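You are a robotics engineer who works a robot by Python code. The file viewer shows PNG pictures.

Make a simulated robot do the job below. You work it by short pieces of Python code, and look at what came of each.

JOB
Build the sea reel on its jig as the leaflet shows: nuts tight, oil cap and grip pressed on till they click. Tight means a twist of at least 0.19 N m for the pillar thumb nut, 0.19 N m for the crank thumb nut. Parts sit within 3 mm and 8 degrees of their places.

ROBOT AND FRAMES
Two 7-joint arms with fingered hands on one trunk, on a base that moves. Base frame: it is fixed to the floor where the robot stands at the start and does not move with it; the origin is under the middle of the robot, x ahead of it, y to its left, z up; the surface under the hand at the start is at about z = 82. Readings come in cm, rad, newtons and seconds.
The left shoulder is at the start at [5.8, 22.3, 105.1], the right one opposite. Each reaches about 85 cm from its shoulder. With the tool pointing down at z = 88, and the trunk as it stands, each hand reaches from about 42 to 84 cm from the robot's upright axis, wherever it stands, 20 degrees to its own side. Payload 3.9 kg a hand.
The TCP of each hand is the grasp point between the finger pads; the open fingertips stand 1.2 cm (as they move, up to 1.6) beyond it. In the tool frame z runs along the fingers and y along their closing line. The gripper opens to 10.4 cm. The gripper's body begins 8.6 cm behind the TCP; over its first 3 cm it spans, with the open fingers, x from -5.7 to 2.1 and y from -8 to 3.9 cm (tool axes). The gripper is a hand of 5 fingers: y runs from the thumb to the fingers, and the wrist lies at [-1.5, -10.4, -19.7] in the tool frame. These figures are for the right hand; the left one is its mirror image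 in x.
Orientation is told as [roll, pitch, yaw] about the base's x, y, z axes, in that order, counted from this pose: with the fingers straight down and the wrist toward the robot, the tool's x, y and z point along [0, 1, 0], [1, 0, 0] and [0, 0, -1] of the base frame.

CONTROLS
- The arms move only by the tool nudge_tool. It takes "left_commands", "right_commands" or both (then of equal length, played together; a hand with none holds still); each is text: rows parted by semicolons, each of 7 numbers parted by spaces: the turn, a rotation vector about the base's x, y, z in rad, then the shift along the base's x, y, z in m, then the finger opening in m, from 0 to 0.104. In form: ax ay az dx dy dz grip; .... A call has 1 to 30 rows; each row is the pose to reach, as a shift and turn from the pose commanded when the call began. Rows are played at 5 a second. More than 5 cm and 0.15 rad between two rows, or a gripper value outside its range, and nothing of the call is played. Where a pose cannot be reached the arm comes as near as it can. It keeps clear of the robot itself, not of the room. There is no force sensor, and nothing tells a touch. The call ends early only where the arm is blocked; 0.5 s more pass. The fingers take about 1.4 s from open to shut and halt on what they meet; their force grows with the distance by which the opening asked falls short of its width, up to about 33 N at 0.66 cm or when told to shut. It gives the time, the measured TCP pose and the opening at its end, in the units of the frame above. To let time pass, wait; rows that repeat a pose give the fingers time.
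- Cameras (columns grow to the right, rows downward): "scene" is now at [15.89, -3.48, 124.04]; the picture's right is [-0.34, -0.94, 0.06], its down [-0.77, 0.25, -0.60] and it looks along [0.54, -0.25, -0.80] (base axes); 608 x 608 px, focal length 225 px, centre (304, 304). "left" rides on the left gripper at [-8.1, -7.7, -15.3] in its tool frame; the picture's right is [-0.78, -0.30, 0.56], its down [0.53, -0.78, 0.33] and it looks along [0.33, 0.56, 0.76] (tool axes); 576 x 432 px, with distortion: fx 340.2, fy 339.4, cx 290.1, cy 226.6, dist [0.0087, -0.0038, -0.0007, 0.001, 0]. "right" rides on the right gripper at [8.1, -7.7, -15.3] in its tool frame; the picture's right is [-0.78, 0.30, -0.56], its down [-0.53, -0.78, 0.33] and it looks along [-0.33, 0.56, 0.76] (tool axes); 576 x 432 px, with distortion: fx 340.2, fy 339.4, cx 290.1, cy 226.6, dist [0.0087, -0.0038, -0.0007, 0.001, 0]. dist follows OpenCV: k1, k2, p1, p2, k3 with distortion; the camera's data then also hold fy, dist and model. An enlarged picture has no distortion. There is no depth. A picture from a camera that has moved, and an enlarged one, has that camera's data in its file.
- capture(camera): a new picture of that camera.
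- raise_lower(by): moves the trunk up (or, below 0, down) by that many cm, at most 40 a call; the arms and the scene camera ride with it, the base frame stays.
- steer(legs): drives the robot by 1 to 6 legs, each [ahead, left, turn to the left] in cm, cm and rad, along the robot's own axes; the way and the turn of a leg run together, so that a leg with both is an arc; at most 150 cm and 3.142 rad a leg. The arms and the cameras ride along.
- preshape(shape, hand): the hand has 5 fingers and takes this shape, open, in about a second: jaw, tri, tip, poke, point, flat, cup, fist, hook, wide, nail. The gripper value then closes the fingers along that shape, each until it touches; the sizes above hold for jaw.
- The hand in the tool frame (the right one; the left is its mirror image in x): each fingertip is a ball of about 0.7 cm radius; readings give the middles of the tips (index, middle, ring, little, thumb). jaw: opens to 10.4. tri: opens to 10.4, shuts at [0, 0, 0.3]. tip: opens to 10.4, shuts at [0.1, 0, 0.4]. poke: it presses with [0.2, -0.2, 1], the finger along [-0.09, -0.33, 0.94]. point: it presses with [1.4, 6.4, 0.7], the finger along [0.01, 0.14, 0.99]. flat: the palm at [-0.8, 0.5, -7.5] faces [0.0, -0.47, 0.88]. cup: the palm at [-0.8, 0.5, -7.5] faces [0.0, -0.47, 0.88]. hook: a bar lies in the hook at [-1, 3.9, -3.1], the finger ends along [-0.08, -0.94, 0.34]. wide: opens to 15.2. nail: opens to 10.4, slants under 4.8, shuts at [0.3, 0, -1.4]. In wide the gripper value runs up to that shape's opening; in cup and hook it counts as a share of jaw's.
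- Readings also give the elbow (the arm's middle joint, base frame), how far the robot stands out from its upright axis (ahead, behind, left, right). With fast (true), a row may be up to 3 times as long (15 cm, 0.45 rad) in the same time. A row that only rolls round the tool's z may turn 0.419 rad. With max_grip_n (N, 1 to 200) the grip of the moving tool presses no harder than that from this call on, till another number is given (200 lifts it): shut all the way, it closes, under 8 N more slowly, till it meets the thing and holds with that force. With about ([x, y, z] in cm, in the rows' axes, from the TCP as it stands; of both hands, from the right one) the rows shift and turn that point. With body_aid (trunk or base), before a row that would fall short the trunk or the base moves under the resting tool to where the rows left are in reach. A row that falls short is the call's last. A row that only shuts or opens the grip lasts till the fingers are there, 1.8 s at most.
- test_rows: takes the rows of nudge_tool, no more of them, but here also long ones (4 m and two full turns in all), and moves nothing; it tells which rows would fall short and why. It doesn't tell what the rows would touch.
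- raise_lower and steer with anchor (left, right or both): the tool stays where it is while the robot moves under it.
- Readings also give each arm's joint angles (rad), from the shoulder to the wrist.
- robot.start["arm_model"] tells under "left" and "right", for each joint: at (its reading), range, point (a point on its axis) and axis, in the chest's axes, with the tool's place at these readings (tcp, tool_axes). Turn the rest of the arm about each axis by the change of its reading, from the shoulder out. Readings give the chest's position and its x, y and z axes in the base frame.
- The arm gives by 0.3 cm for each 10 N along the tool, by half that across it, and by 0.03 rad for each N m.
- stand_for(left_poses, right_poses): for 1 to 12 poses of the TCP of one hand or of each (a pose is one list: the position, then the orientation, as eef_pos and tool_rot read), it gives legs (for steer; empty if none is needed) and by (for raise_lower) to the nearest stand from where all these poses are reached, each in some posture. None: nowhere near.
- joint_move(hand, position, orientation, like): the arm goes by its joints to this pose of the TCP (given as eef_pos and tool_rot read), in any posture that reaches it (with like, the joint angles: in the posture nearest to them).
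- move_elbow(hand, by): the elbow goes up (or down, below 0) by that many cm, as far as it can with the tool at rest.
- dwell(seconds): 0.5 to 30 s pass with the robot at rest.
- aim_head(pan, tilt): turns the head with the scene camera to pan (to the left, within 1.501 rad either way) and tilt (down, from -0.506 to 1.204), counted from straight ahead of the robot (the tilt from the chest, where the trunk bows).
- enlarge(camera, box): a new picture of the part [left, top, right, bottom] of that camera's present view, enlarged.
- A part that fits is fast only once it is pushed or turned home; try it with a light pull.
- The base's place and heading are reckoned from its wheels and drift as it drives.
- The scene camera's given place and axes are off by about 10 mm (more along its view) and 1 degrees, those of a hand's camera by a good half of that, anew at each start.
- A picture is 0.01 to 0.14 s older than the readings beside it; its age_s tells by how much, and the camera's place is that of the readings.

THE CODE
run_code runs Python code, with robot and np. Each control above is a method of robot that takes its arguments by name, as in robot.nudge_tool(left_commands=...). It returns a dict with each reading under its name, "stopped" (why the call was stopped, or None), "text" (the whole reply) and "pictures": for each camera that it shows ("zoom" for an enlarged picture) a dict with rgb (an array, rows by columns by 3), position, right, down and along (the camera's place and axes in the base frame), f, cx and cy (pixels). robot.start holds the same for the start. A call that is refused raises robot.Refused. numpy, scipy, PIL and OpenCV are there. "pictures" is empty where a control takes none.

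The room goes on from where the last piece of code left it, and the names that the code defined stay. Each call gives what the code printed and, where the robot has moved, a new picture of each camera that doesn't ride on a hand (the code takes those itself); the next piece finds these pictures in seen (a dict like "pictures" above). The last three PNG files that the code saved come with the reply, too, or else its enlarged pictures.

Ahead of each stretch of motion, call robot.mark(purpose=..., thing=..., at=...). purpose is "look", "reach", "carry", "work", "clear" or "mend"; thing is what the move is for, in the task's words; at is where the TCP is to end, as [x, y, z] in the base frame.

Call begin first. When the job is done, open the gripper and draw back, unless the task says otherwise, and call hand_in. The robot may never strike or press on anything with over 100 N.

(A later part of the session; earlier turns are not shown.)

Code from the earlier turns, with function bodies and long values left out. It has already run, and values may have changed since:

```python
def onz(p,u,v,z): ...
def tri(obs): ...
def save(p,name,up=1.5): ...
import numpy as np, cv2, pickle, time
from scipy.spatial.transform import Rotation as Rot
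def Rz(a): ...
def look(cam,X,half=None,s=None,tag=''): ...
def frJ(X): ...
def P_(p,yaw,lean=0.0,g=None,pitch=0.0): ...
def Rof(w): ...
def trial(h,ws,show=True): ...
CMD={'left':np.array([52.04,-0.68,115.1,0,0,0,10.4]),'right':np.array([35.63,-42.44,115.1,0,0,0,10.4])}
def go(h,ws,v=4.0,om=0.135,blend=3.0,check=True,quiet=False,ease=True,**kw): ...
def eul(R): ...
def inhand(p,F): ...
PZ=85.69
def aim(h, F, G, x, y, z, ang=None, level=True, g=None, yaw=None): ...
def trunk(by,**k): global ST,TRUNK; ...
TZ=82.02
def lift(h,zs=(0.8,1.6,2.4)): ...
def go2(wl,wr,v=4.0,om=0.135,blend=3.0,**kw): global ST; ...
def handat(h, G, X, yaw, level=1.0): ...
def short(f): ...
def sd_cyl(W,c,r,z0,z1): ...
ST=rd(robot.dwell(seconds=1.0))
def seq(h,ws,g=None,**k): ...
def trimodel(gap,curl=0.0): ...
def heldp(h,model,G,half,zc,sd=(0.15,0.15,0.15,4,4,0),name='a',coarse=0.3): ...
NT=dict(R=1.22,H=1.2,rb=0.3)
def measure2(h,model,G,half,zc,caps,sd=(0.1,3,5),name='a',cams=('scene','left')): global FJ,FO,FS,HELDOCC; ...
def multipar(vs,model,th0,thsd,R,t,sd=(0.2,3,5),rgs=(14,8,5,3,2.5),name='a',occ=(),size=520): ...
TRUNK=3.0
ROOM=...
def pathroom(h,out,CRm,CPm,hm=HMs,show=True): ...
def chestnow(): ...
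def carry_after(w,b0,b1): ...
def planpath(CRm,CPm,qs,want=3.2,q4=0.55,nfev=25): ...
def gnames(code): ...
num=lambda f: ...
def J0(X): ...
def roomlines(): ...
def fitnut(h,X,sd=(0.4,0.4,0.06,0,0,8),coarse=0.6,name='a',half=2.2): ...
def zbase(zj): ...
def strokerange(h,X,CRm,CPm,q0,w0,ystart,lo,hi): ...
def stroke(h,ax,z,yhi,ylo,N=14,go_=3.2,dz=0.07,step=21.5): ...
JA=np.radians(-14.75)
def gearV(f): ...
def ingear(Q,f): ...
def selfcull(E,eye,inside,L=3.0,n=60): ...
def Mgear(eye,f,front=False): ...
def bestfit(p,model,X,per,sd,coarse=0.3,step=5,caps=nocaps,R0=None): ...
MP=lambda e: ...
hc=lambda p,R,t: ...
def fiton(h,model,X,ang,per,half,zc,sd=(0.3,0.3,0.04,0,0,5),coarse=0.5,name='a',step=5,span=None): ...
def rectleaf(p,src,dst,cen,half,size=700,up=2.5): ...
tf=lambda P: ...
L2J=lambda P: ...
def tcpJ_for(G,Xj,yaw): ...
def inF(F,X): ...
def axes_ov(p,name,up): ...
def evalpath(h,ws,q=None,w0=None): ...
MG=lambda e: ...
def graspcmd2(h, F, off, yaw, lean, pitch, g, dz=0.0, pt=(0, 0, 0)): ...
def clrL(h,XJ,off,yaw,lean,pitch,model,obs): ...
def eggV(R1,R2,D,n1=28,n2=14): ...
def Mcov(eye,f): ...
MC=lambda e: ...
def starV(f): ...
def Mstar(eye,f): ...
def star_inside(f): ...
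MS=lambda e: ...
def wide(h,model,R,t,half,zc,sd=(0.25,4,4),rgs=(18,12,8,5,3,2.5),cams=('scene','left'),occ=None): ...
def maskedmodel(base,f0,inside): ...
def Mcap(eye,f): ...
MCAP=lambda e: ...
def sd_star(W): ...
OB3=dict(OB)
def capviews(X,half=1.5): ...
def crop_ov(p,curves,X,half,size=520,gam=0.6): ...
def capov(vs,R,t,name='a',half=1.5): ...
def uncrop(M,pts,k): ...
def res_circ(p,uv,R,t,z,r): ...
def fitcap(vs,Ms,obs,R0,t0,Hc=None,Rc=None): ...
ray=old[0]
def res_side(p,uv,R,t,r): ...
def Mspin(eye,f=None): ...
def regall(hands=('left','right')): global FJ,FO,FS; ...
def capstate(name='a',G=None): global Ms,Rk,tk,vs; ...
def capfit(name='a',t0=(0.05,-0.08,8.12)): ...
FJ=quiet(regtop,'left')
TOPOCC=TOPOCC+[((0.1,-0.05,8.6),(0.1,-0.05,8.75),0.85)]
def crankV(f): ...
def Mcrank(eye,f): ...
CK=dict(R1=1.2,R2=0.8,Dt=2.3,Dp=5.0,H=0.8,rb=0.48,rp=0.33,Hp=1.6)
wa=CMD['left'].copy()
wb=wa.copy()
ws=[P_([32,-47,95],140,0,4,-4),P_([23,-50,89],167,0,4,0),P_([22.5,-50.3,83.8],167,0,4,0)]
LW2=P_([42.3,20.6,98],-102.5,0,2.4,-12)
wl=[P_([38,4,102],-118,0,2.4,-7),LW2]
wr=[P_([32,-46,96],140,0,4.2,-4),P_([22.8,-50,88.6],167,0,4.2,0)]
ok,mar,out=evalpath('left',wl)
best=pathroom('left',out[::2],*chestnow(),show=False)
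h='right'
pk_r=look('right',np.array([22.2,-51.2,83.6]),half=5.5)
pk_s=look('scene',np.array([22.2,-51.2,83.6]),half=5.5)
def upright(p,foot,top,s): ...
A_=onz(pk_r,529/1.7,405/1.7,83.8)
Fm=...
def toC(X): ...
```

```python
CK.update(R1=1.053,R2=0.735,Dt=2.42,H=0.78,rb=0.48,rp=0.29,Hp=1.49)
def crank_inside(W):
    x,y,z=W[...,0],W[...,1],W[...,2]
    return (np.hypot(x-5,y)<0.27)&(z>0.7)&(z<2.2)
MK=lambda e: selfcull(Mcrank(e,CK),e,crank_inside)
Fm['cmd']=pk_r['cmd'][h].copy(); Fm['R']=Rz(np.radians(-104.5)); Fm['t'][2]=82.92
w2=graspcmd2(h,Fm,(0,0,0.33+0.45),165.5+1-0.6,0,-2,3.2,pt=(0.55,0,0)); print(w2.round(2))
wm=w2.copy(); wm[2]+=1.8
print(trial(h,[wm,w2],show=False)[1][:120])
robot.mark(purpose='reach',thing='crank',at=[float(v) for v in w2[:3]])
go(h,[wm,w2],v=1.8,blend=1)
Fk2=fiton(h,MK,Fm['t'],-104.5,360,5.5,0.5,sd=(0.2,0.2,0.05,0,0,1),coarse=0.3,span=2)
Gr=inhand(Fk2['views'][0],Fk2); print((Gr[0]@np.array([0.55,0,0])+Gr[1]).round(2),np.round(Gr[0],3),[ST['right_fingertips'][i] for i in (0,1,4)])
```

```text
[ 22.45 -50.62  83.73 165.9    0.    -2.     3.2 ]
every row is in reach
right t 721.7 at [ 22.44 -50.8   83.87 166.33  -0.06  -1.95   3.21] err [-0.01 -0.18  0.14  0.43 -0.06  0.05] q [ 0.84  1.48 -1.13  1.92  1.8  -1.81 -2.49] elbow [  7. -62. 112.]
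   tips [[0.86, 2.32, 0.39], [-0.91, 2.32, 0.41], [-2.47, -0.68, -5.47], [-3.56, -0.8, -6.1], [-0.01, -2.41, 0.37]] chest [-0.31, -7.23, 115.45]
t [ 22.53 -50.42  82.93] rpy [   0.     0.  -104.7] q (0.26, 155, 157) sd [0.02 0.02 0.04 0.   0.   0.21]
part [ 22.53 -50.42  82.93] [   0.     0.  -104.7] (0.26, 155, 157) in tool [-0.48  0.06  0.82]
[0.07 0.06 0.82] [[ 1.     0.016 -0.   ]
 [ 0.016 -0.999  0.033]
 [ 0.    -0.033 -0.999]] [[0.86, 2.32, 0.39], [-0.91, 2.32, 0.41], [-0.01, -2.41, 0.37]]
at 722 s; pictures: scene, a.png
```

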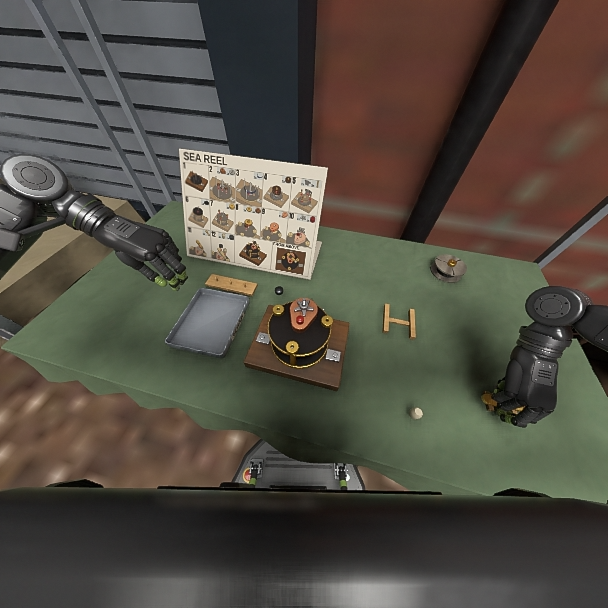

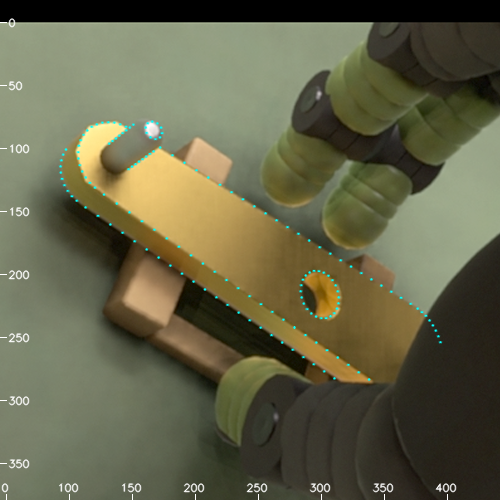

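```python
w4=CMD[h].copy(); w4[6]=0
seq(h,[w4]*5,max_grip_n=12)
print(ST['right_finger_gap'],ST['right_fingertips'])
assert ST['right_finger_gap']<1.8 and ST['right_fingertips'][2][2]<-6.2
robot.mark(purpose='carry',thing='crank',at=[float(CMD[h][0]),float(CMD[h][1]),float(CMD[h][2]+1.6)])
lift(h,(0.5,1.0,1.6))
Gr=heldp(h,MK,Gr,5.5,0.5,sd=(0.15,0.15,0.1,4,3,3))
```

```text
right t 723.9 at [ 22.45 -50.8   83.84 166.33  -0.06  -1.95   1.58] err [-0.   -0.18  0.11  0.43 -0.06  0.05] q [ 0.84  1.48 -1.13  1.92  1.8  -1.81 -2.49] elbow [  7. -62. 112.]
1.58 [[0.84, 1.32, 0.45], [-0.87, 1.31, 0.33], [-2.51, -0.58, -6.42], [-3.62, -0.65, -6.96], [-0.03, -1.58, 0.18]]
right t 724.9 at [ 22.43 -50.86  85.26 166.33  -0.06  -1.95   1.58] err [-0.02 -0.24 -0.07  0.43 -0.06  0.05] q [ 0.86  1.5  -1.11  1.93  1.82 -1.84 -2.48] elbow [  6. -62. 113.]
   tips [[0.84, 1.32, 0.45], [-0.87, 1.31, 0.33], [-2.45, -0.54, -6.51], [-3.7, -0.5, -7.07], [-0.03, -1.58, 0.18]] chest [-0.31, -7.24, 115.45]
t [ 22.65 -50.49  84.36] rpy [  -0.9    2.3 -106.5] q (0.44, 124, 127) sd [0.04 0.04 0.06 0.84 1.04 0.52]
in hand [-0.48 -0.09  0.81] turned [-0.9 -2.3  1.7]
at 725 s; pictures: scene, a.png
```

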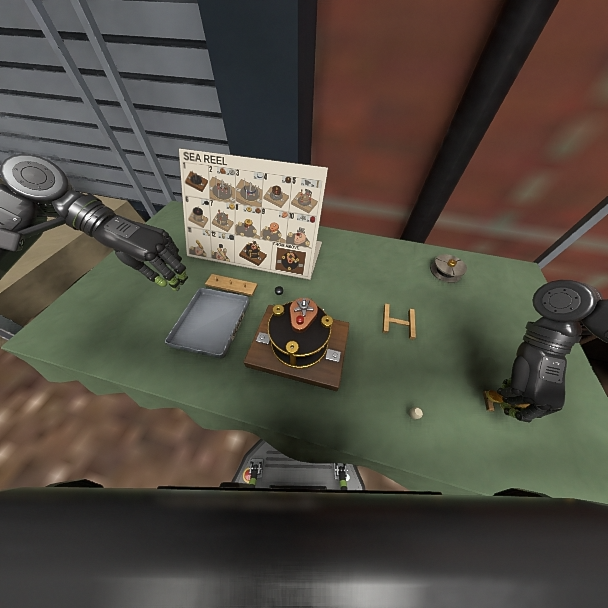

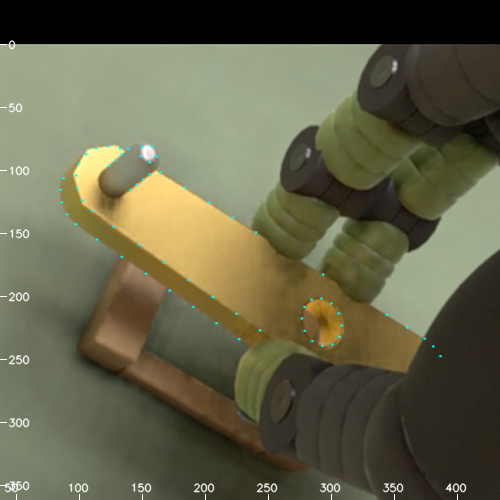

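```python
Xp=frJ(np.array([3.5,0,PZ+12.2]))
wj=handat(h,Gr,Xp,133); a_=eul(Rz(-JA)@Rof(wj)@Gr[0])[2]
wj=handat(h,Gr,Xp,133+(-125-a_)-0.6); wj[6]=0; wj[:2]+=[-0.05,0.25]; print(a_,wj.round(2))
OB4=dict(OB3); OB4['cap']=lambda W: np.minimum(sd_cyl(W,(0.1,-0.05),0.8,8.0,9.22),sd_cyl(W,(0.1,-0.05),0.4,8.0,9.42))
for g in (1.6,2.6): print(clrL(h,[3.5,0,9.7],Gr[1],wj[3],wj[4],wj[5],trimodel(g),OB4))
ws_all=[P_([26,-48,88.5],162,0,0,-2),P_([37,-35,96],145,0,0,-2),P_([39.5,-15,100.5],134,0,0,-2),wj+[0,0,1.0,0,0,0,0],wj]
ok,mar,out=evalpath(h,ws_all+[wj-[0,0,2.6,0,0,0,0]]); best=pathroom(h,out[::2],*chestnow(),show=False)
t_=trial(h,ws_all+[wj-[0,0,2.6,0,0,0,0]],show=False)[1][:200]
print(ok,mar.round(2),best['board'],best['poleR'],t_)
assert t_.startswith('every')
robot.mark(purpose='carry',thing='crank',at=[float(v) for v in wj[:3]])
go(h,ws_all,v=3.2,blend=4)
CKC=[((-2.4,0,0.4),(1,0,0.4),0.9),((1,0,0.4),(5,0,0.4),0.75),((5,0,0.8),(5,0,2.0),0.32)]
Gr,Fq=measure2(h,MK,Gr,6.0,0.5,CKC,sd=(0.12,3,2))
print(Fq['t'].round(2),eul(Fq['R']).round(1))
```

```text
-125.01482672636592 [ 38.72  -8.2   98.72 132.35   2.28  -1.06   0.  ]
[(-0.09, 'star:6'), (0.34, 'post:3'), (0.47, 'cap:0'), (3.11, 'nL:6'), (3.62, 'nR:3'), (5.82, 'nF:0')]
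[(0.26, 'cap:0'), (0.34, 'star:6'), (0.83, 'post:3'), (2.87, 'nL:6'), (3.61, 'nR:3'), (5.45, 'nF:0')]
True [1.55 0.77 1.37 0.6  0.77 0.03 0.57] (19.8, 'wrist', [3.0, -0.0, 96.0]) (5.5, 'upper', [-1.0, -44.0, 86.0]) every row is in reach
right t 729.6 at [ 38.86  -8.49  98.8  132.87   2.23  -1.15   1.42] err [ 0.14 -0.29  0.08  0.52 -0.05 -0.09] q [ 1.48  0.4  -1.27  1.6   2.06 -1.56 -1.08] elbow [ 34. -41. 111.]
   tips [[0.82, 1.31, 0.33], [-0.88, 1.21, 0.48], [-2.52, -0.41, -6.55], [-3.64, -0.49, -7.1], [-0.03, -1.58, 0.18]] chest [0.09, -7.07, 115.31]
t [35.7  -7.39 85.71] rpy [ -0.3  -0.4 -14.5] q (0.54, 398, 414) sd [0.01 0.01 0.02 0.08 0.11 0.26]
t [35.89 -7.28 85.66] rpy [ -0.3  -0.6 -14.7] q (0.27, 567, 571) sd [0.02 0.01 0.05 0.1  0.1  0.1 ]
t [35.73 -7.58 85.6 ] rpy [ -0.2  -0.3 -15. ] q (0.3, 606, 610) sd [0.01 0.03 0.02 0.05 0.06 0.09]
hand only: part in jig [ 3.68 -0.06 12.05] [  -0.6    0.  -125.3]
t [ 3.69 -0.13 12.11] rpy [   1.1   -0.6 -125.1] q [('right', 0.45, 125), ('scene', 0.54, 117), ('left', 0.65, 112)] sd [0.01 0.01 0.01 0.26 0.36 0.15]
   in hand [-0.42 -0.14  0.76] shift [ 0.05 -0.05 -0.06] turned [ 1.7  0.7 -0.2]
[ 3.69 -0.13 12.11] [   1.1   -0.6 -125.1]
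at 730 s; pictures: scene, a.png
```

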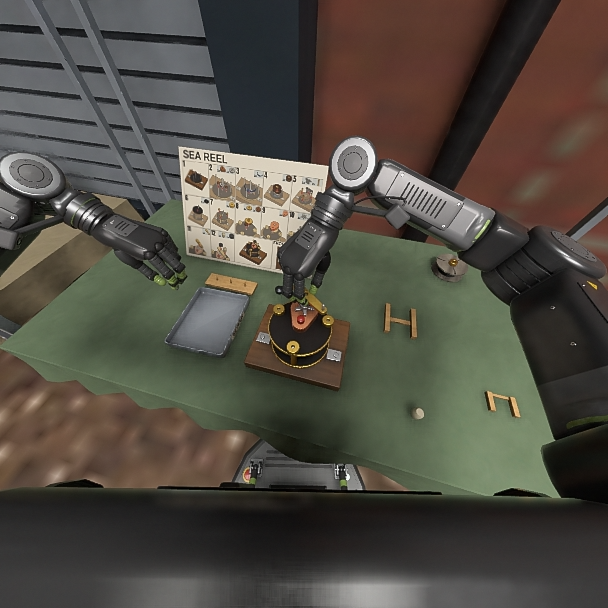

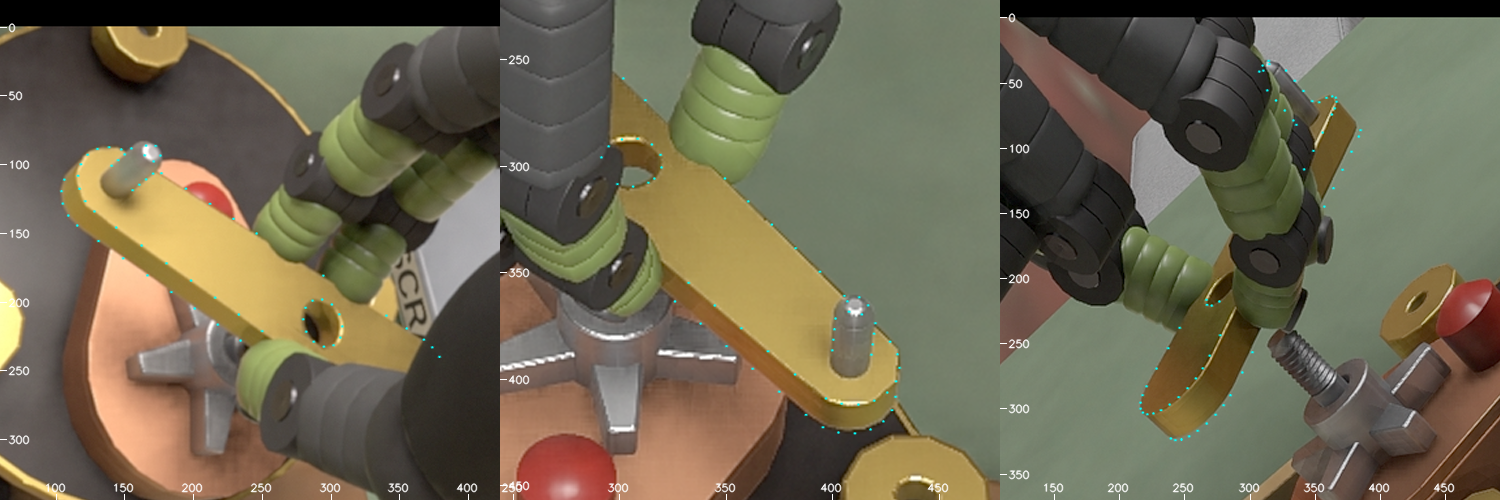

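```python
Fm=multipar(Fq['views'],maskedmodel(Mcrank,dict(CK),crank_inside),CK,dict(R1=0.04,R2=0.04,Dt=0.06,H=0.08,rb=0.02,rp=0.02,Hp=0.08),Fq['R'],Fq['t'],sd=(0.1,2,2),rgs=(8,6,4,3,2.5),name='b',occ=TOPOCC)
print([k for k in Fm])
```

```text
t [ 3.7  -0.14 12.18] rpy [   1.7   -0.7 -125.1] q [('right', 0.27, 125), ('scene', 0.38, 118), ('left', 0.45, 124)] sd [0.01 0.01 0.01 0.27 0.38 0.15]
{'R1': 1.047, 'R2': 0.742, 'Dt': 2.432, 'H': 0.699, 'rb': 0.458, 'rp': 0.288, 'Hp': 1.464}
['R', 't', 'views', 'pts', 'q', 'sd', 'x', 'par', 'ts']
at 730 s; pictures: b.png
```

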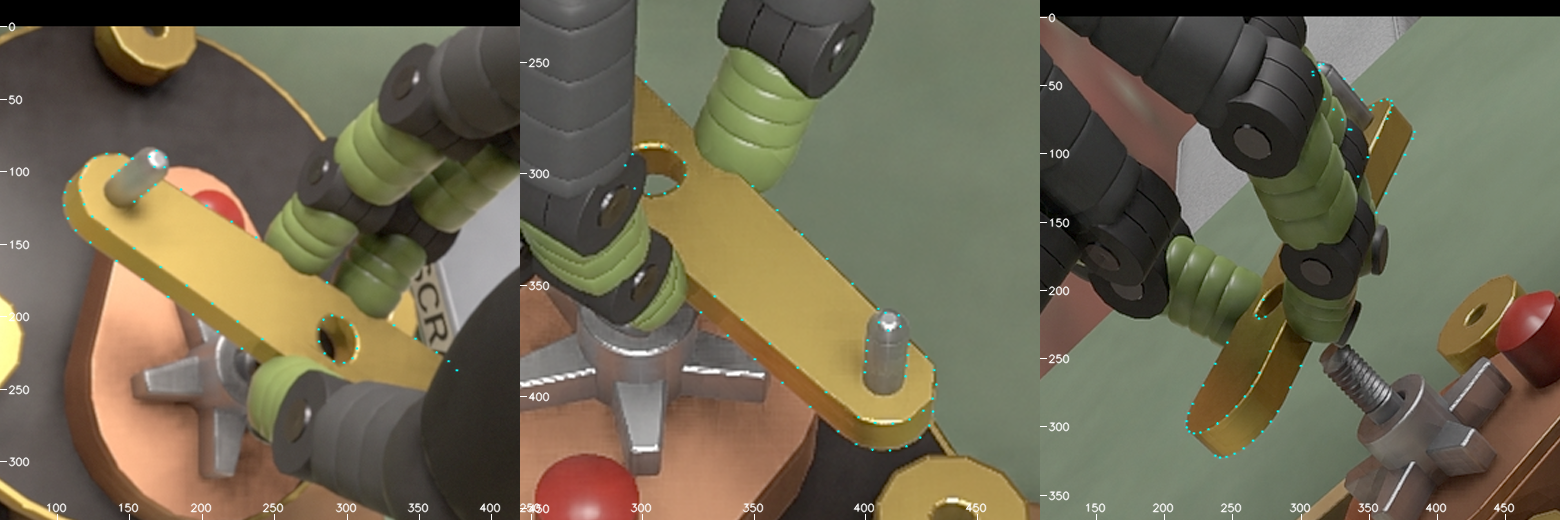

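```python
CK.update(Fm['par']) if isinstance(Fm['par'],dict) else CK.update(R1=1.047,R2=0.742,Dt=2.432,H=0.7,rb=0.46,rp=0.288,Hp=1.464)
print(CK)
Gr=inhand(Fq['views'][0],Fm); print(Gr[1].round(2))
w=aim(h,FJ,Gr,3.5,0,11.58,ang=-125,g=0); print(w.round(2))
robot.mark(purpose='carry',thing='crank',at=[float(v) for v in w[:3]])
seq(h,[(CMD[h]+w)/2,w])
Gr,Fq=measure2(h,MK,Gr,6.0,0.5,CKC,sd=(0.08,2,2))
print(Fq['t'].round(2),eul(Fq['R']).round(1))
```

```text
{'R1': np.float64(1.04670801735576), 'R2': np.float64(0.7422571448470798), 'Dt': np.float64(2.4318864231964317), 'Dp': 5.0, 'H': np.float64(0.6988853788868101), 'rb': np.float64(0.4579157163409885), 'rp': np.float64(0.28762928694662165), 'Hp': np.float64(1.4638604613866077)}
[-0.42 -0.15  0.69]
[ 38.57  -8.04  98.12 132.43   1.52  -2.69   0.  ]
right t 730.4 at [ 38.67  -8.31  98.22 132.93   1.26  -2.46   1.42] err [ 0.1  -0.27  0.1   0.5  -0.26  0.23] q [ 1.46  0.41 -1.26  1.62  2.06 -1.53 -1.1 ] elbow [ 34. -41. 111.]
t [35.74 -7.27 85.77] rpy [  0.   -0.4 -14.4] q (0.52, 402, 417) sd [0.01 0.01 0.02 0.08 0.1  0.24]
t [35.9  -7.28 85.66] rpy [ -0.3  -0.6 -14.7] q (0.26, 566, 570) sd [0.02 0.01 0.05 0.1  0.1  0.1 ]
t [35.73 -7.58 85.59] rpy [ -0.2  -0.3 -15. ] q (0.27, 607, 610) sd [0.01 0.03 0.02 0.05 0.06 0.09]
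hand only: part in jig [ 3.51 -0.06 11.63] [   0.5    0.  -125.1]
t [ 3.51 -0.08 11.65] rpy [   0.6   -0.  -125.1] q [('right', 0.27, 114), ('scene', 0.55, 109), ('left', 0.32, 110)] sd [0.01 0.01 0.01 0.29 0.4  0.14]
   in hand [-0.41 -0.16  0.67] shift [ 0.01 -0.01 -0.02] turned [0.1 0.1 0. ]
[ 3.51 -0.08 11.65] [   0.6   -0.  -125.1]
at 730 s; pictures: scene, a.png
```

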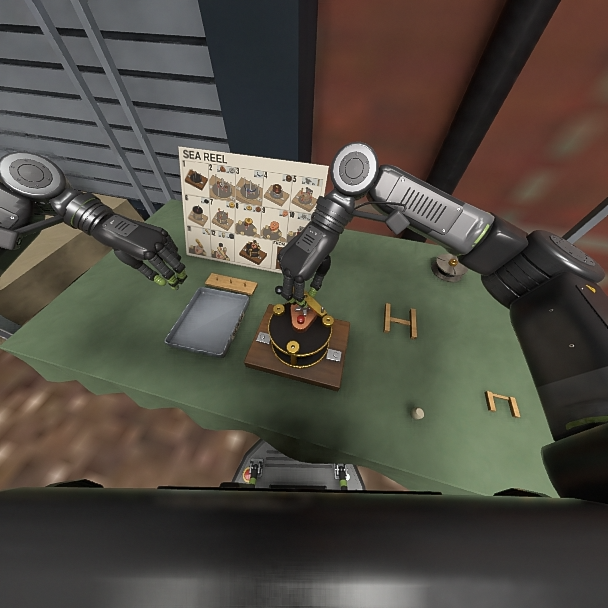

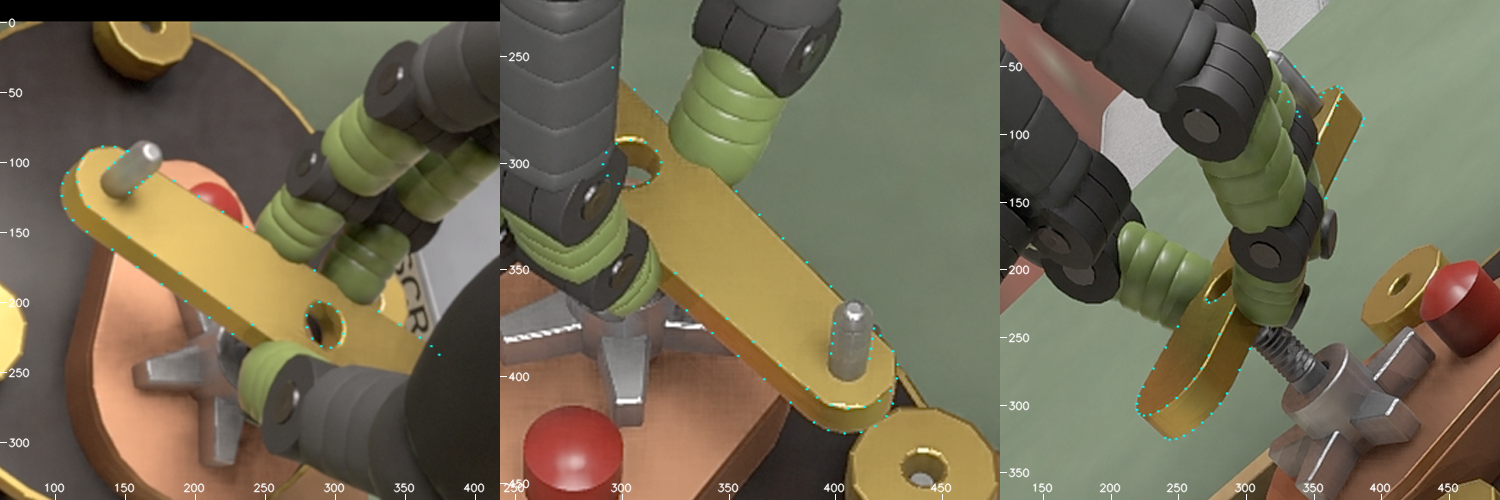

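```python
ws=[aim(h,FJ,Gr,3.5,0,z,ang=-125,g=0) for z in (11.5,11.3,11.05,10.7)]
robot.mark(purpose='carry',thing='crank',at=[float(v) for v in ws[-1][:3]])
seq(h,ws)
Gr,Fq=measure2(h,MK,Gr,6.0,0.5,CKC,sd=(0.08,2,2))
print(Fq['t'].round(2),eul(Fq['R']).round(1))
```

```text
right t 731.4 at [ 38.69  -8.23  97.18 132.93   1.32  -3.32   1.43] err [ 0.1  -0.26  0.    0.35 -0.15 -0.05] q [ 1.44  0.41 -1.26  1.61  2.05 -1.52 -1.12] elbow [ 33. -42. 110.]
t [35.73 -7.34 85.73] rpy [ -0.2  -0.5 -14.4] q (0.5, 404, 420) sd [0.01 0.01 0.02 0.07 0.1  0.24]
t [35.91 -7.29 85.64] rpy [ -0.3  -0.6 -14.7] q (0.49, 578, 583) sd [0.02 0.01 0.05 0.1  0.1  0.11]
t [35.73 -7.58 85.59] rpy [ -0.2  -0.3 -15. ] q (0.28, 605, 608) sd [0.01 0.03 0.02 0.05 0.06 0.09]
hand only: part in jig [ 3.49  0.   10.71] [  -0.4    0.  -125.2]
t [ 3.49 -0.01 10.72] rpy [  -0.2    0.2 -125.2] q [('right', 0.42, 113), ('scene', 0.49, 109), ('left', 0.31, 113)] sd [0.01 0.01 0.01 0.29 0.41 0.15]
   in hand [-0.4  -0.17  0.66] shift [ 0.01 -0.   -0.01] turned [ 0.2 -0.2  0.1]
[ 3.49 -0.01 10.72] [  -0.2    0.2 -125.2]
at 731 s; pictures: scene, a.png
```

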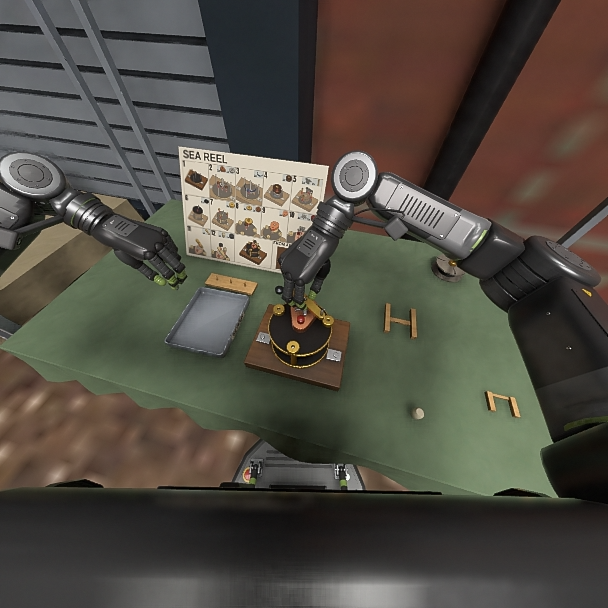

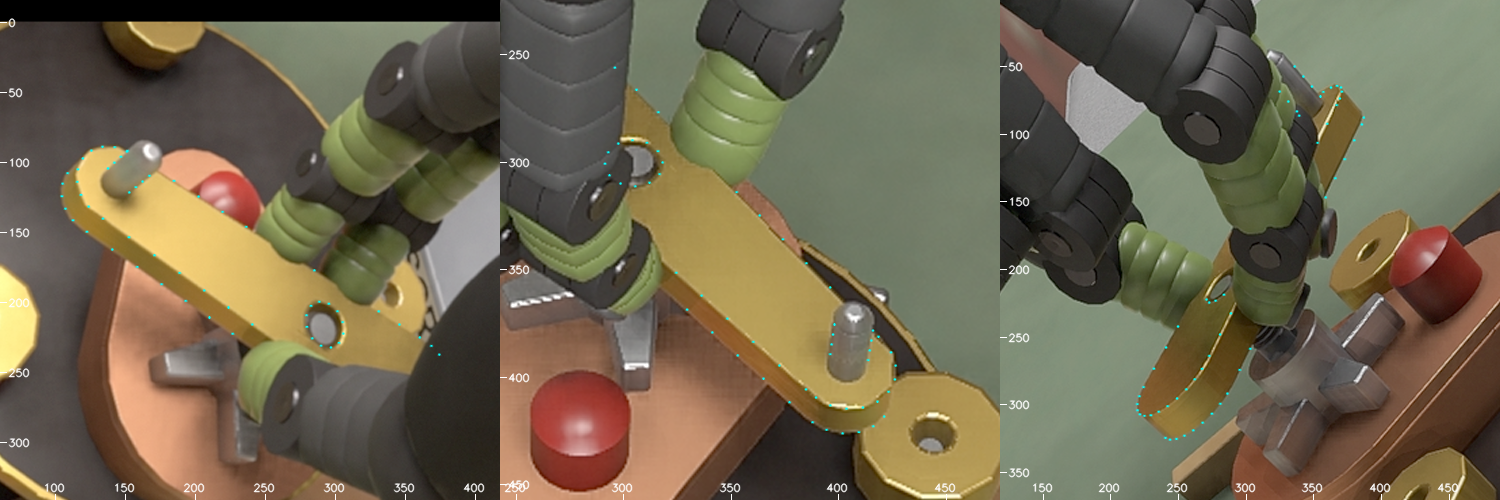

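```python
ws=[aim(h,FJ,Gr,3.5,0,z,ang=-125,g=0) for z in (10.35,10.05,9.85,9.72)]
robot.mark(purpose='carry',thing='crank',at=[float(v) for v in ws[-1][:3]])
seq(h,ws)
Gr,Fq=measure2(h,MK,Gr,6.0,0.5,CKC,sd=(0.08,2,2))
print(Fq['t'].round(2),eul(Fq['R']).round(1))
```

```text
right t 732.5 at [ 38.71  -8.33  96.29 133.56   1.43  -3.32   1.48] err [ 0.1  -0.35  0.11  0.76 -0.27 -0.24] q [ 1.42  0.41 -1.27  1.61  2.04 -1.52 -1.14] elbow [ 34. -41. 109.]
t [35.74 -7.37 85.81] rpy [ -0.2  -0.5 -14.4] q (0.53, 408, 417) sd [0.01 0.01 0.02 0.07 0.1  0.22]
t [35.9  -7.28 85.65] rpy [ -0.3  -0.7 -14.7] q (0.28, 577, 582) sd [0.02 0.01 0.05 0.1  0.1  0.1 ]
t [35.74 -7.59 85.58] rpy [ -0.2  -0.3 -15. ] q (0.3, 605, 608) sd [0.01 0.03 0.02 0.05 0.06 0.09]
hand only: part in jig [ 3.51 -0.    9.69] [  -0.2    0.1 -124.7]
t [ 3.53 -0.01  9.71] rpy [  -1.6    0.5 -123.9] q [('right', 0.4, 114), ('scene', 0.35, 98), ('left', 0.28, 107)] sd [0.01 0.01 0.01 0.29 0.42 0.15]
   in hand [-0.4  -0.19  0.64] shift [ 0.   -0.02 -0.02] turned [-1.4 -0.4 -0.9]
[ 3.53 -0.01  9.71] [  -1.6    0.5 -123.9]
at 732 s; pictures: scene, a.png
```

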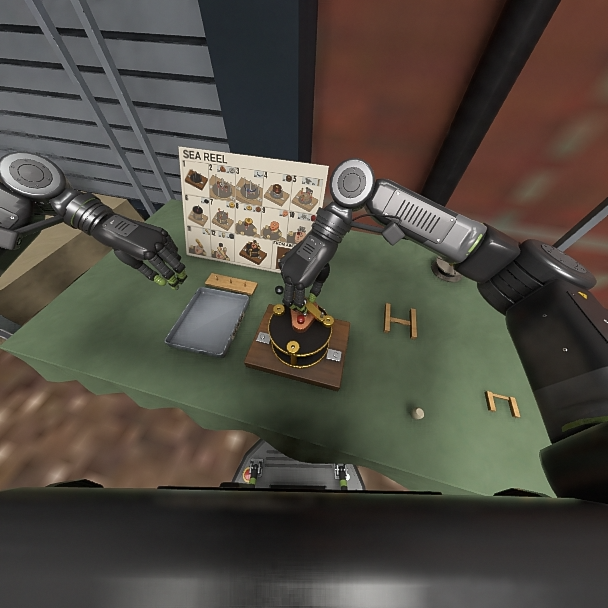

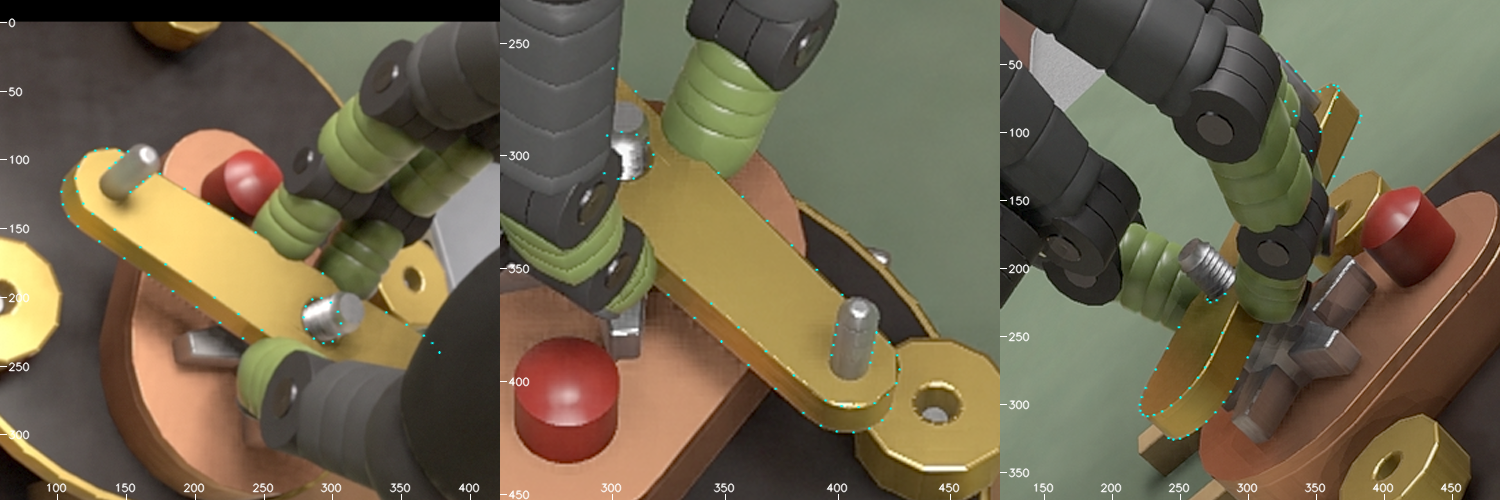

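```python
wa=CMD[h].copy()
robot.mark(purpose='clear',thing='crank',at=[float(wa[0]),float(wa[1]),float(wa[2]+4.0)])
wb=wa.copy(); wb[6]=2.8; wb[2]+=0.05
ups=[]
for dz in (0.6,1.7,2.9,4.0):
    u_=wb.copy(); u_[2]+=dz; ups.append(u_)
seq(h,[wb]+ups)
regall(('right','left'))
G_,Fp=wide('right',MK,Rz(np.radians(-124)),[3.5,0,9.7],6.0,0.5,sd=(0.08,2,3),rgs=(8,5,3,2.5),occ=[((3.5,0,10),(3.5,0,11.15),0.4)])
pn_s=look('scene',np.array([53.5,-1.2,83]),half=2); save(pn_s,'b',1.3)
pg_s=look('scene',np.array([20.4,-31.5,83.3]),half=2); save(pg_s,'c',1.3)
```

```text
right t 734.7 at [ 38.46  -8.22 100.19 133.56   1.32  -3.32   2.9 ] err [-0.15 -0.24 -0.04  0.76 -0.39 -0.24] q [ 1.48  0.39 -1.22  1.6   2.08 -1.57 -1.08] elbow [ 34. -41. 111.]
jig [([35.64, -7.4, 85.77], 0.54), ([35.91, -7.28, 85.62], 0.49), ([35.73, -7.57, 85.6], 0.27)]
t [ 3.53 -0.05  9.63] rpy [   2.2   -0.2 -124.5] q [('right', 0.93, 90), ('scene', 1.0, 89), ('left', 0.76, 110)] sd [0.01 0.01 0.01 0.41 0.57 0.19]
at 735 s; pictures: scene, a.png, b.png, c.png
```

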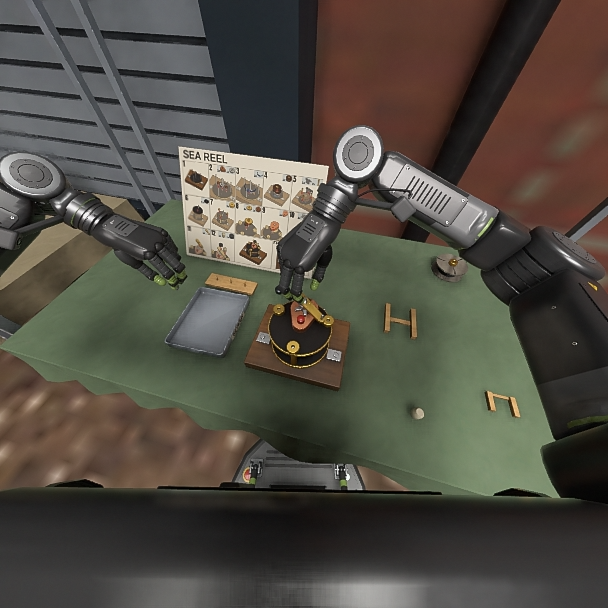

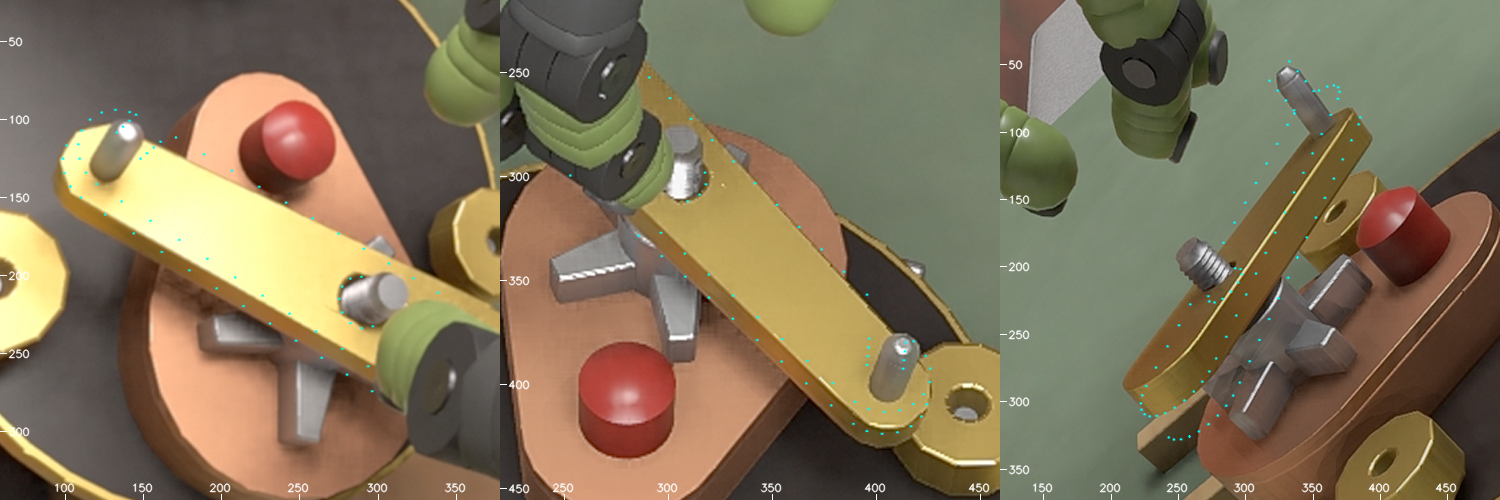

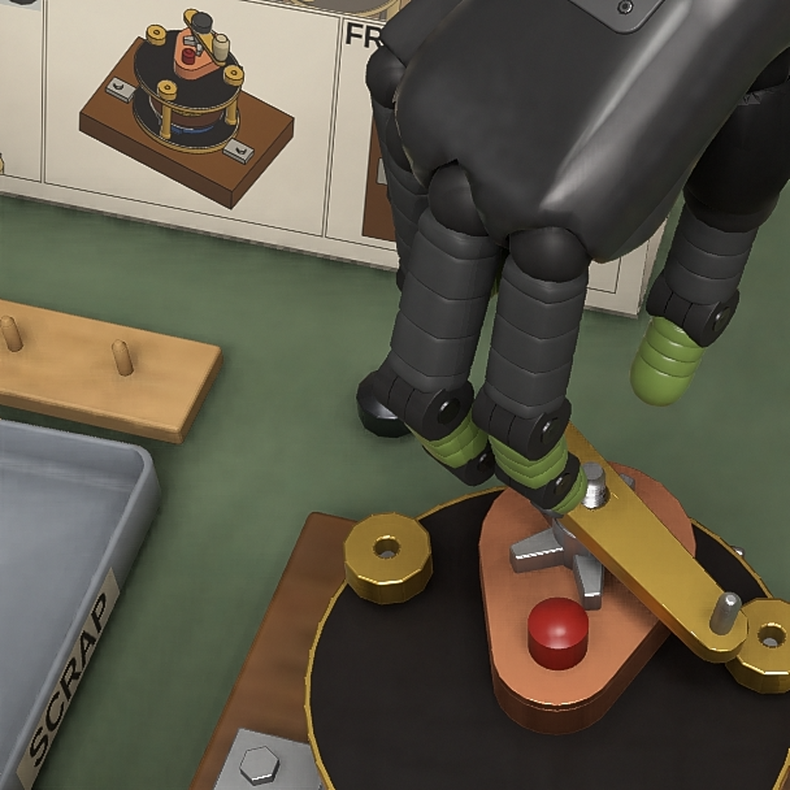

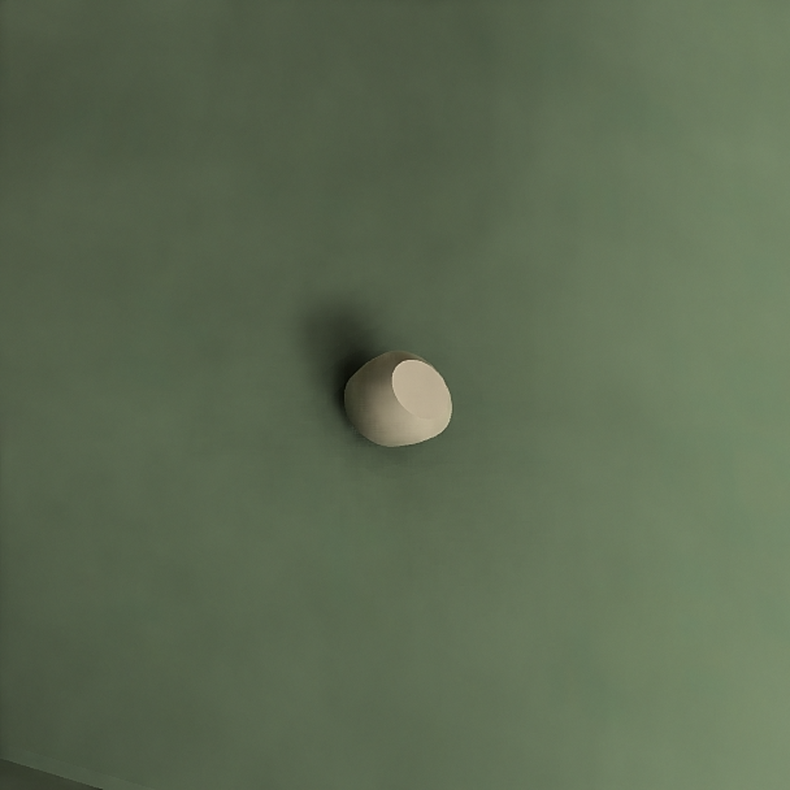

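```python
R0=Rz(np.radians(-124))@Rot.from_rotvec([0,np.radians(7),0]).as_matrix()
G_,Fp=wide('right',MK,R0,[3.5,0,9.8],6.0,0.5,sd=(0.15,4,4),rgs=(14,10,8,5,3,2.5),occ=[((3.5,0,10),(3.5,0,11.15),0.4)])
plf=look('scene',frJ(np.array([25,36,87.])),half=9); save(plf,'b',1.6)
for nm in ('Mnut','MnutR','nutang','stroke','swing','nutdrop','drag'):
    print(nm,short(globals()[nm])[:1800]); print()
print(NT)
```

```text
t [ 3.55 -0.01  9.81] rpy [   0.2    7.9 -123.6] q [('right', 0.25, 126), ('scene', 0.29, 112), ('left', 0.54, 161)] sd [0.01 0.01 0.01 0.23 0.34 0.13]
Mnut f copy to_bool if_true pop_top NT =>f; sil_edges + NULL ngon + NULL f 'R' [] 12 call2 0 f 'H' [] eye call4 ringn + NULL 0 0 f 'H' [] L3 f 'rb' [] 14 call3 L1 + RET;

MnutR f copy to_bool if_true pop_top NT =>f; np .arctan2 + NULL|self eye 1 [] eye 0 [] call2 =>b, f; 'R' [] 0.975 * =>r; ringn + NULL 0 0 f 'H' [] L3 r 60 call3 ringn + NULL (0, 0, 0) r 28 b 1.4 - b 1.4 + call5 ringn + NULL 0 0 f 'H' [] L3 f 'rb' [] 16 call3 L3 rod + NULL (0, 0) r 0.1 f 'H' [] 0.1 - eye 8 False call7 + RET;

nutang model copy to_bool if_true pop_top Mnut =>model; partocc + NULL np .eye + NULL|self 3 call1 np .array + NULL|self st 0 [] st 1 [] z L3 call1 caps_ copy to_bool if_true pop_top NUTC call3 =>HELDOCC; quiet + NULL regtop hand call2 =>Fj; L0 =>HELDOCC; Fj 't' [] Fj 'R' [] np .array + NULL|self st 0 [] st 1 [] z L3 call1 @ + =>X; look + NULL hand X, H U * + half ('half',) call_kw =>p; L0 =>res; np .arange + NULL|self 0 per 5 call3 get_iter for_iter =>a0; quiet + NULL register p, model Fj 'R' [] Rz + NULL np .radians + NULL|self a0 call1 call1 @ X (0.1, 0.1, 0.05, 0.5, 0.5, 6) hand L1 <fn> make_function set_function_attribute closure 0.2 (8, 5, 3, 2.5, 2.5) ('caps', 'coarse', 'rgs') call_kw =>F; res .append + NULL|self F 'q'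 [] 0 [] eul + NULL Fj 'R' [] .T F 'R' [] @ call1 2 [] per % F L3 call1 pop_top jump_backward end_for pop_top res .sort + NULL|self <fn> make_function ('key',) call_kw pop_top res 0 [] 2 [] =>F; showfit + NULL F, name call2 pop_top Fj 'R' [] .T F 't' [] Fj 't' [] - @ =>tj; print + NULL 'nut' tj .round + NULL|self 2 call1 'ang' res None 4 binary_slice get_iter r swap L0 swap get_iter for_iter =>r; round + NULL r 1 [] 1 call2 r 0 [] L2 list_append jump_backward end_for pop_top swap =>r; F 'q' [] call5 pop_top res 0 [] 1 [] RET; swap pop_top swap =>r; reraise

stroke CMD h [] .copy + NULL|self call0 =>c; c .copy + NULL|self call0 =>w1, go_; w1 6 store_subscr w1 L1 swing + NULL h, ax c 2 [] z, c 3 [] yhi, go_ 23.5 ('step',) call_kw + =>W; W wv + NULL ax 0 [] ax 1 [] z, yhi 0 call5 L1 2 * swing + NULL h, ax z, z dz - yhi, ylo 0 step ('step',) call_kw + += =>W; seq + NULL h, W N ('max_grip_n',) call_kw RET;

swing int + NULL np .ceil + NULL|self abs + NULL y1, y0 - call1 step / call1 call1 =>n; range + NULL 1 n 1 + call2 get_iter k swap L0 swap get_iter for_iter =>k; wv + NULL ax 0 [] ax 1 [] z0, z1 z0 - k * n / + y0, y1 y0 - k * n / + g call5 list_append jump_backward end_for pop_top swap =>k; RET; swap pop_top swap =>k; reraise

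nutdrop warp_to + NULL p1, p0 call2 =>b, p0; 'rgb' [] =>a; proj + NULL p0, F 't' [] F 'R' [] np .array + NULL|self st 0 [] st 1 [] ztop L3 call1 @ + call2 None 2 binary_slice unpack_sequence =>u, v; proj + NULL p0, F 't' [] F 'R' [] np .array + NULL|self st 0 [] st 1 [] 6.45 L3 call1 @ + call2 None 2 binary_slice unpack_sequence =>u2, v2; np .array + NULL|self u2, u - v2, v - L2 call1 ztop 6.45 - / =>ax; map + NULL int u, v u2, v2 L4 call2 unpack_sequence =>u, v; =>u2, v2; regshift + NULL a, b u 26 - v 28 - u 24 + v 22 + L4 call3 unpack_sequence =>s1, q1; regshift + NULL a, b u2, bx_ref 0 [] + v2, bx_ref 1 [] + u2, bx_ref 2 [] + v2, bx_ref 3 [] + L4 call3 unpack_sequence =>s2; =>q2; s1, s2 - =>d; float + NULL d ax @ ax, ax @ / call1 float + NULL ax 0 [] d 1 [] * ax 1 [] d 0 [] * - ax, ax @ / call1 round + NULL float + NULL q1 call1 2 call2 round + NULL float + NULL q2 call1 2 call2 L4 RET;

drag np .array + NULL|self ST h '_fingertips' + [] call1 =>T; np .array + NULL|self ST h '_eef_pos' + [] call1 CMD h [] None 3 binary_slice - =>e; round + NULL float + NULL T (4, 0) [] call1 2 call2 e .round + NULL|self 2 call1 L2 RET;

{'R': 1.258, 'H': 1.02, 'rb': 0.338}
at 735 s; pictures: a.png, b.png
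```

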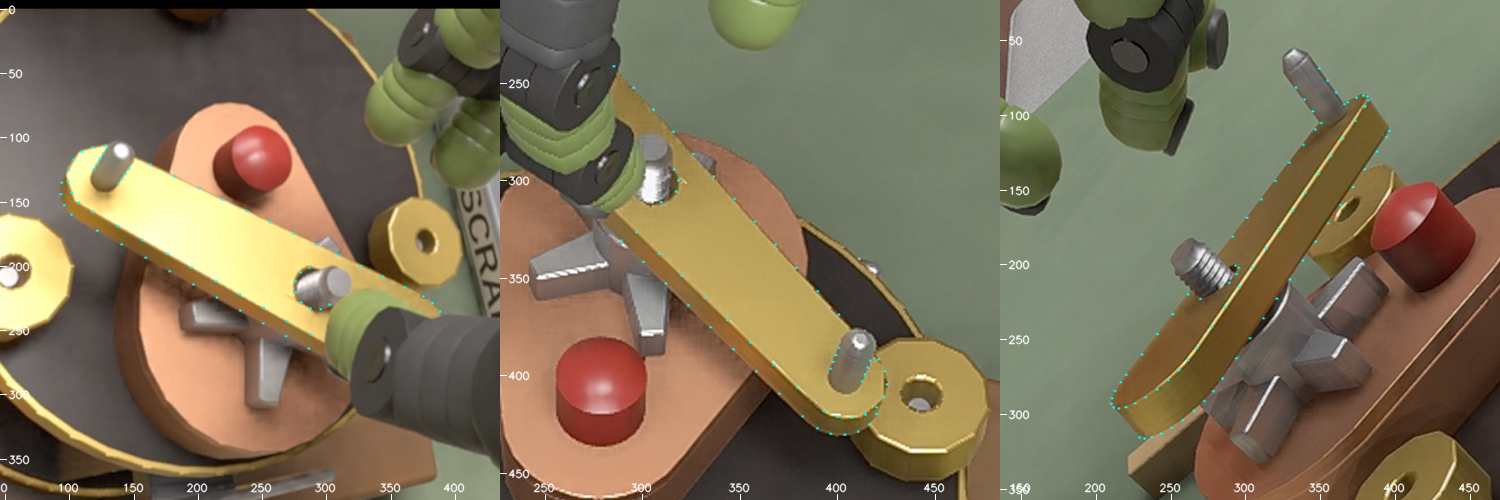

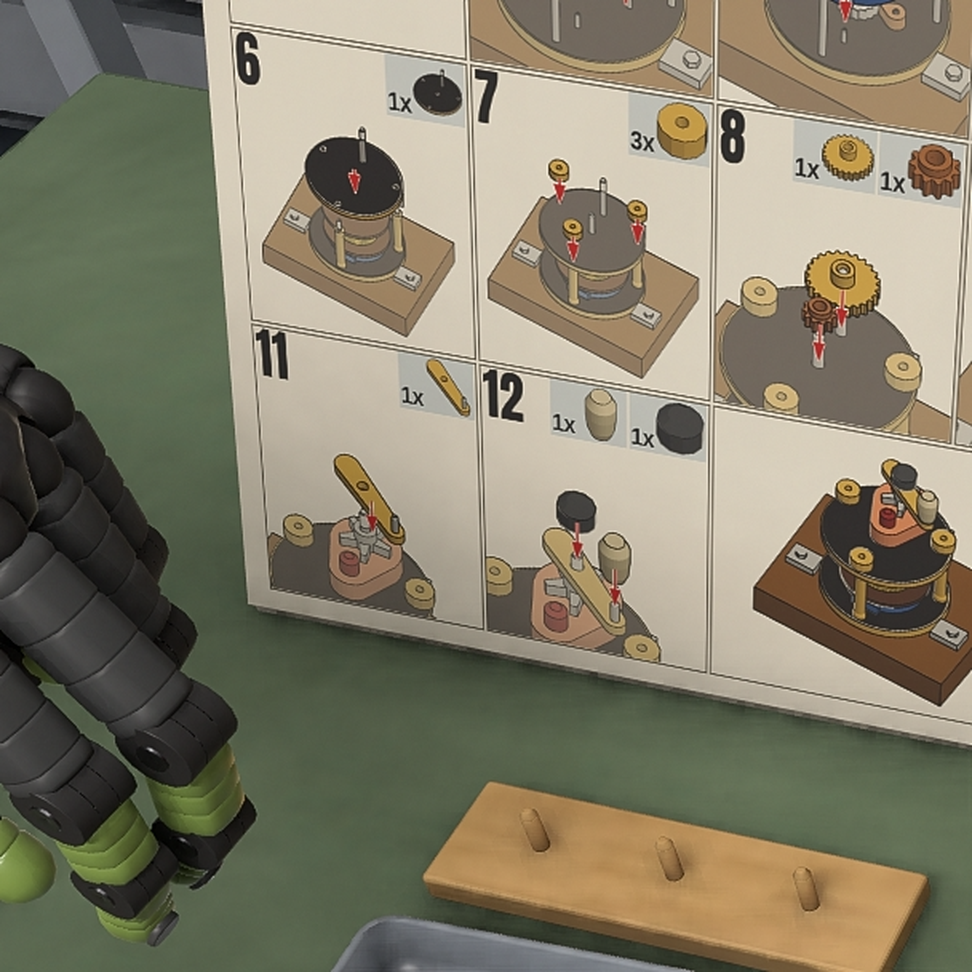

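```python
CKA=-123.6
ROOM['reel']=lambda W: np.minimum(sd_cyl(W,(0,0),7.6,82,PZ+8.0),sd_cyl(W,(3.5,0),5.9,82,PZ+12))
for yaw in (60,75,90,105,120,135):
    ws=[P_([48,-5,100],(133+yaw)/2,0,4,0),P_([53.3,-1.2,95],yaw,0,4,0),P_([53.5,-1.0,87.5],yaw,0,4,0),P_([53.5,-1.0,83.3],yaw,0,4,0)]
    ok,mar,out=evalpath(h,ws); best=pathroom(h,out[3::2]+out[-1:],*chestnow(),show=False)
    print(yaw,ok,mar.round(2),best['board'][:2],best['prop'][:2],best['reel'][:2],trial(h,ws,show=False)[1][:60])
```

```text
60 True [1.43 0.68 1.01 0.93 0.8  0.47 1.96] (3.8, 'hand') (4.3, 'hand') (-2.1, 'cam') every row is in reach
75 True [1.44 0.64 1.09 0.94 0.8  0.46 1.96] (4.3, 'hand') (4.8, 'hand') (-2.1, 'cam') every row is in reach
90 True [1.44 0.58 1.16 0.95 0.8  0.46 1.95] (4.7, 'hand') (5.2, 'hand') (-2.0, 'cam') every row is in reach
105 True [1.44 0.48 1.2  0.87 0.8  0.45 1.82] (4.8, 'hand') (5.5, 'hand') (0.0, 'cam') every row is in reach
120 True [1.43 0.35 1.21 0.6  0.8  0.42 1.48] (3.5, 'wrist') (5.3, 'hand') (1.3, 'hand') every row is in reach
135 False [1.42 0.09 1.19 0.09 0.79 0.29 1.05] (2.7, 'wrist') (4.2, 'wrist') (1.3, 'hand') right hand would fall short: row 8 (row 8: joint 4 at its en
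at 735 s; pictures: scene
```

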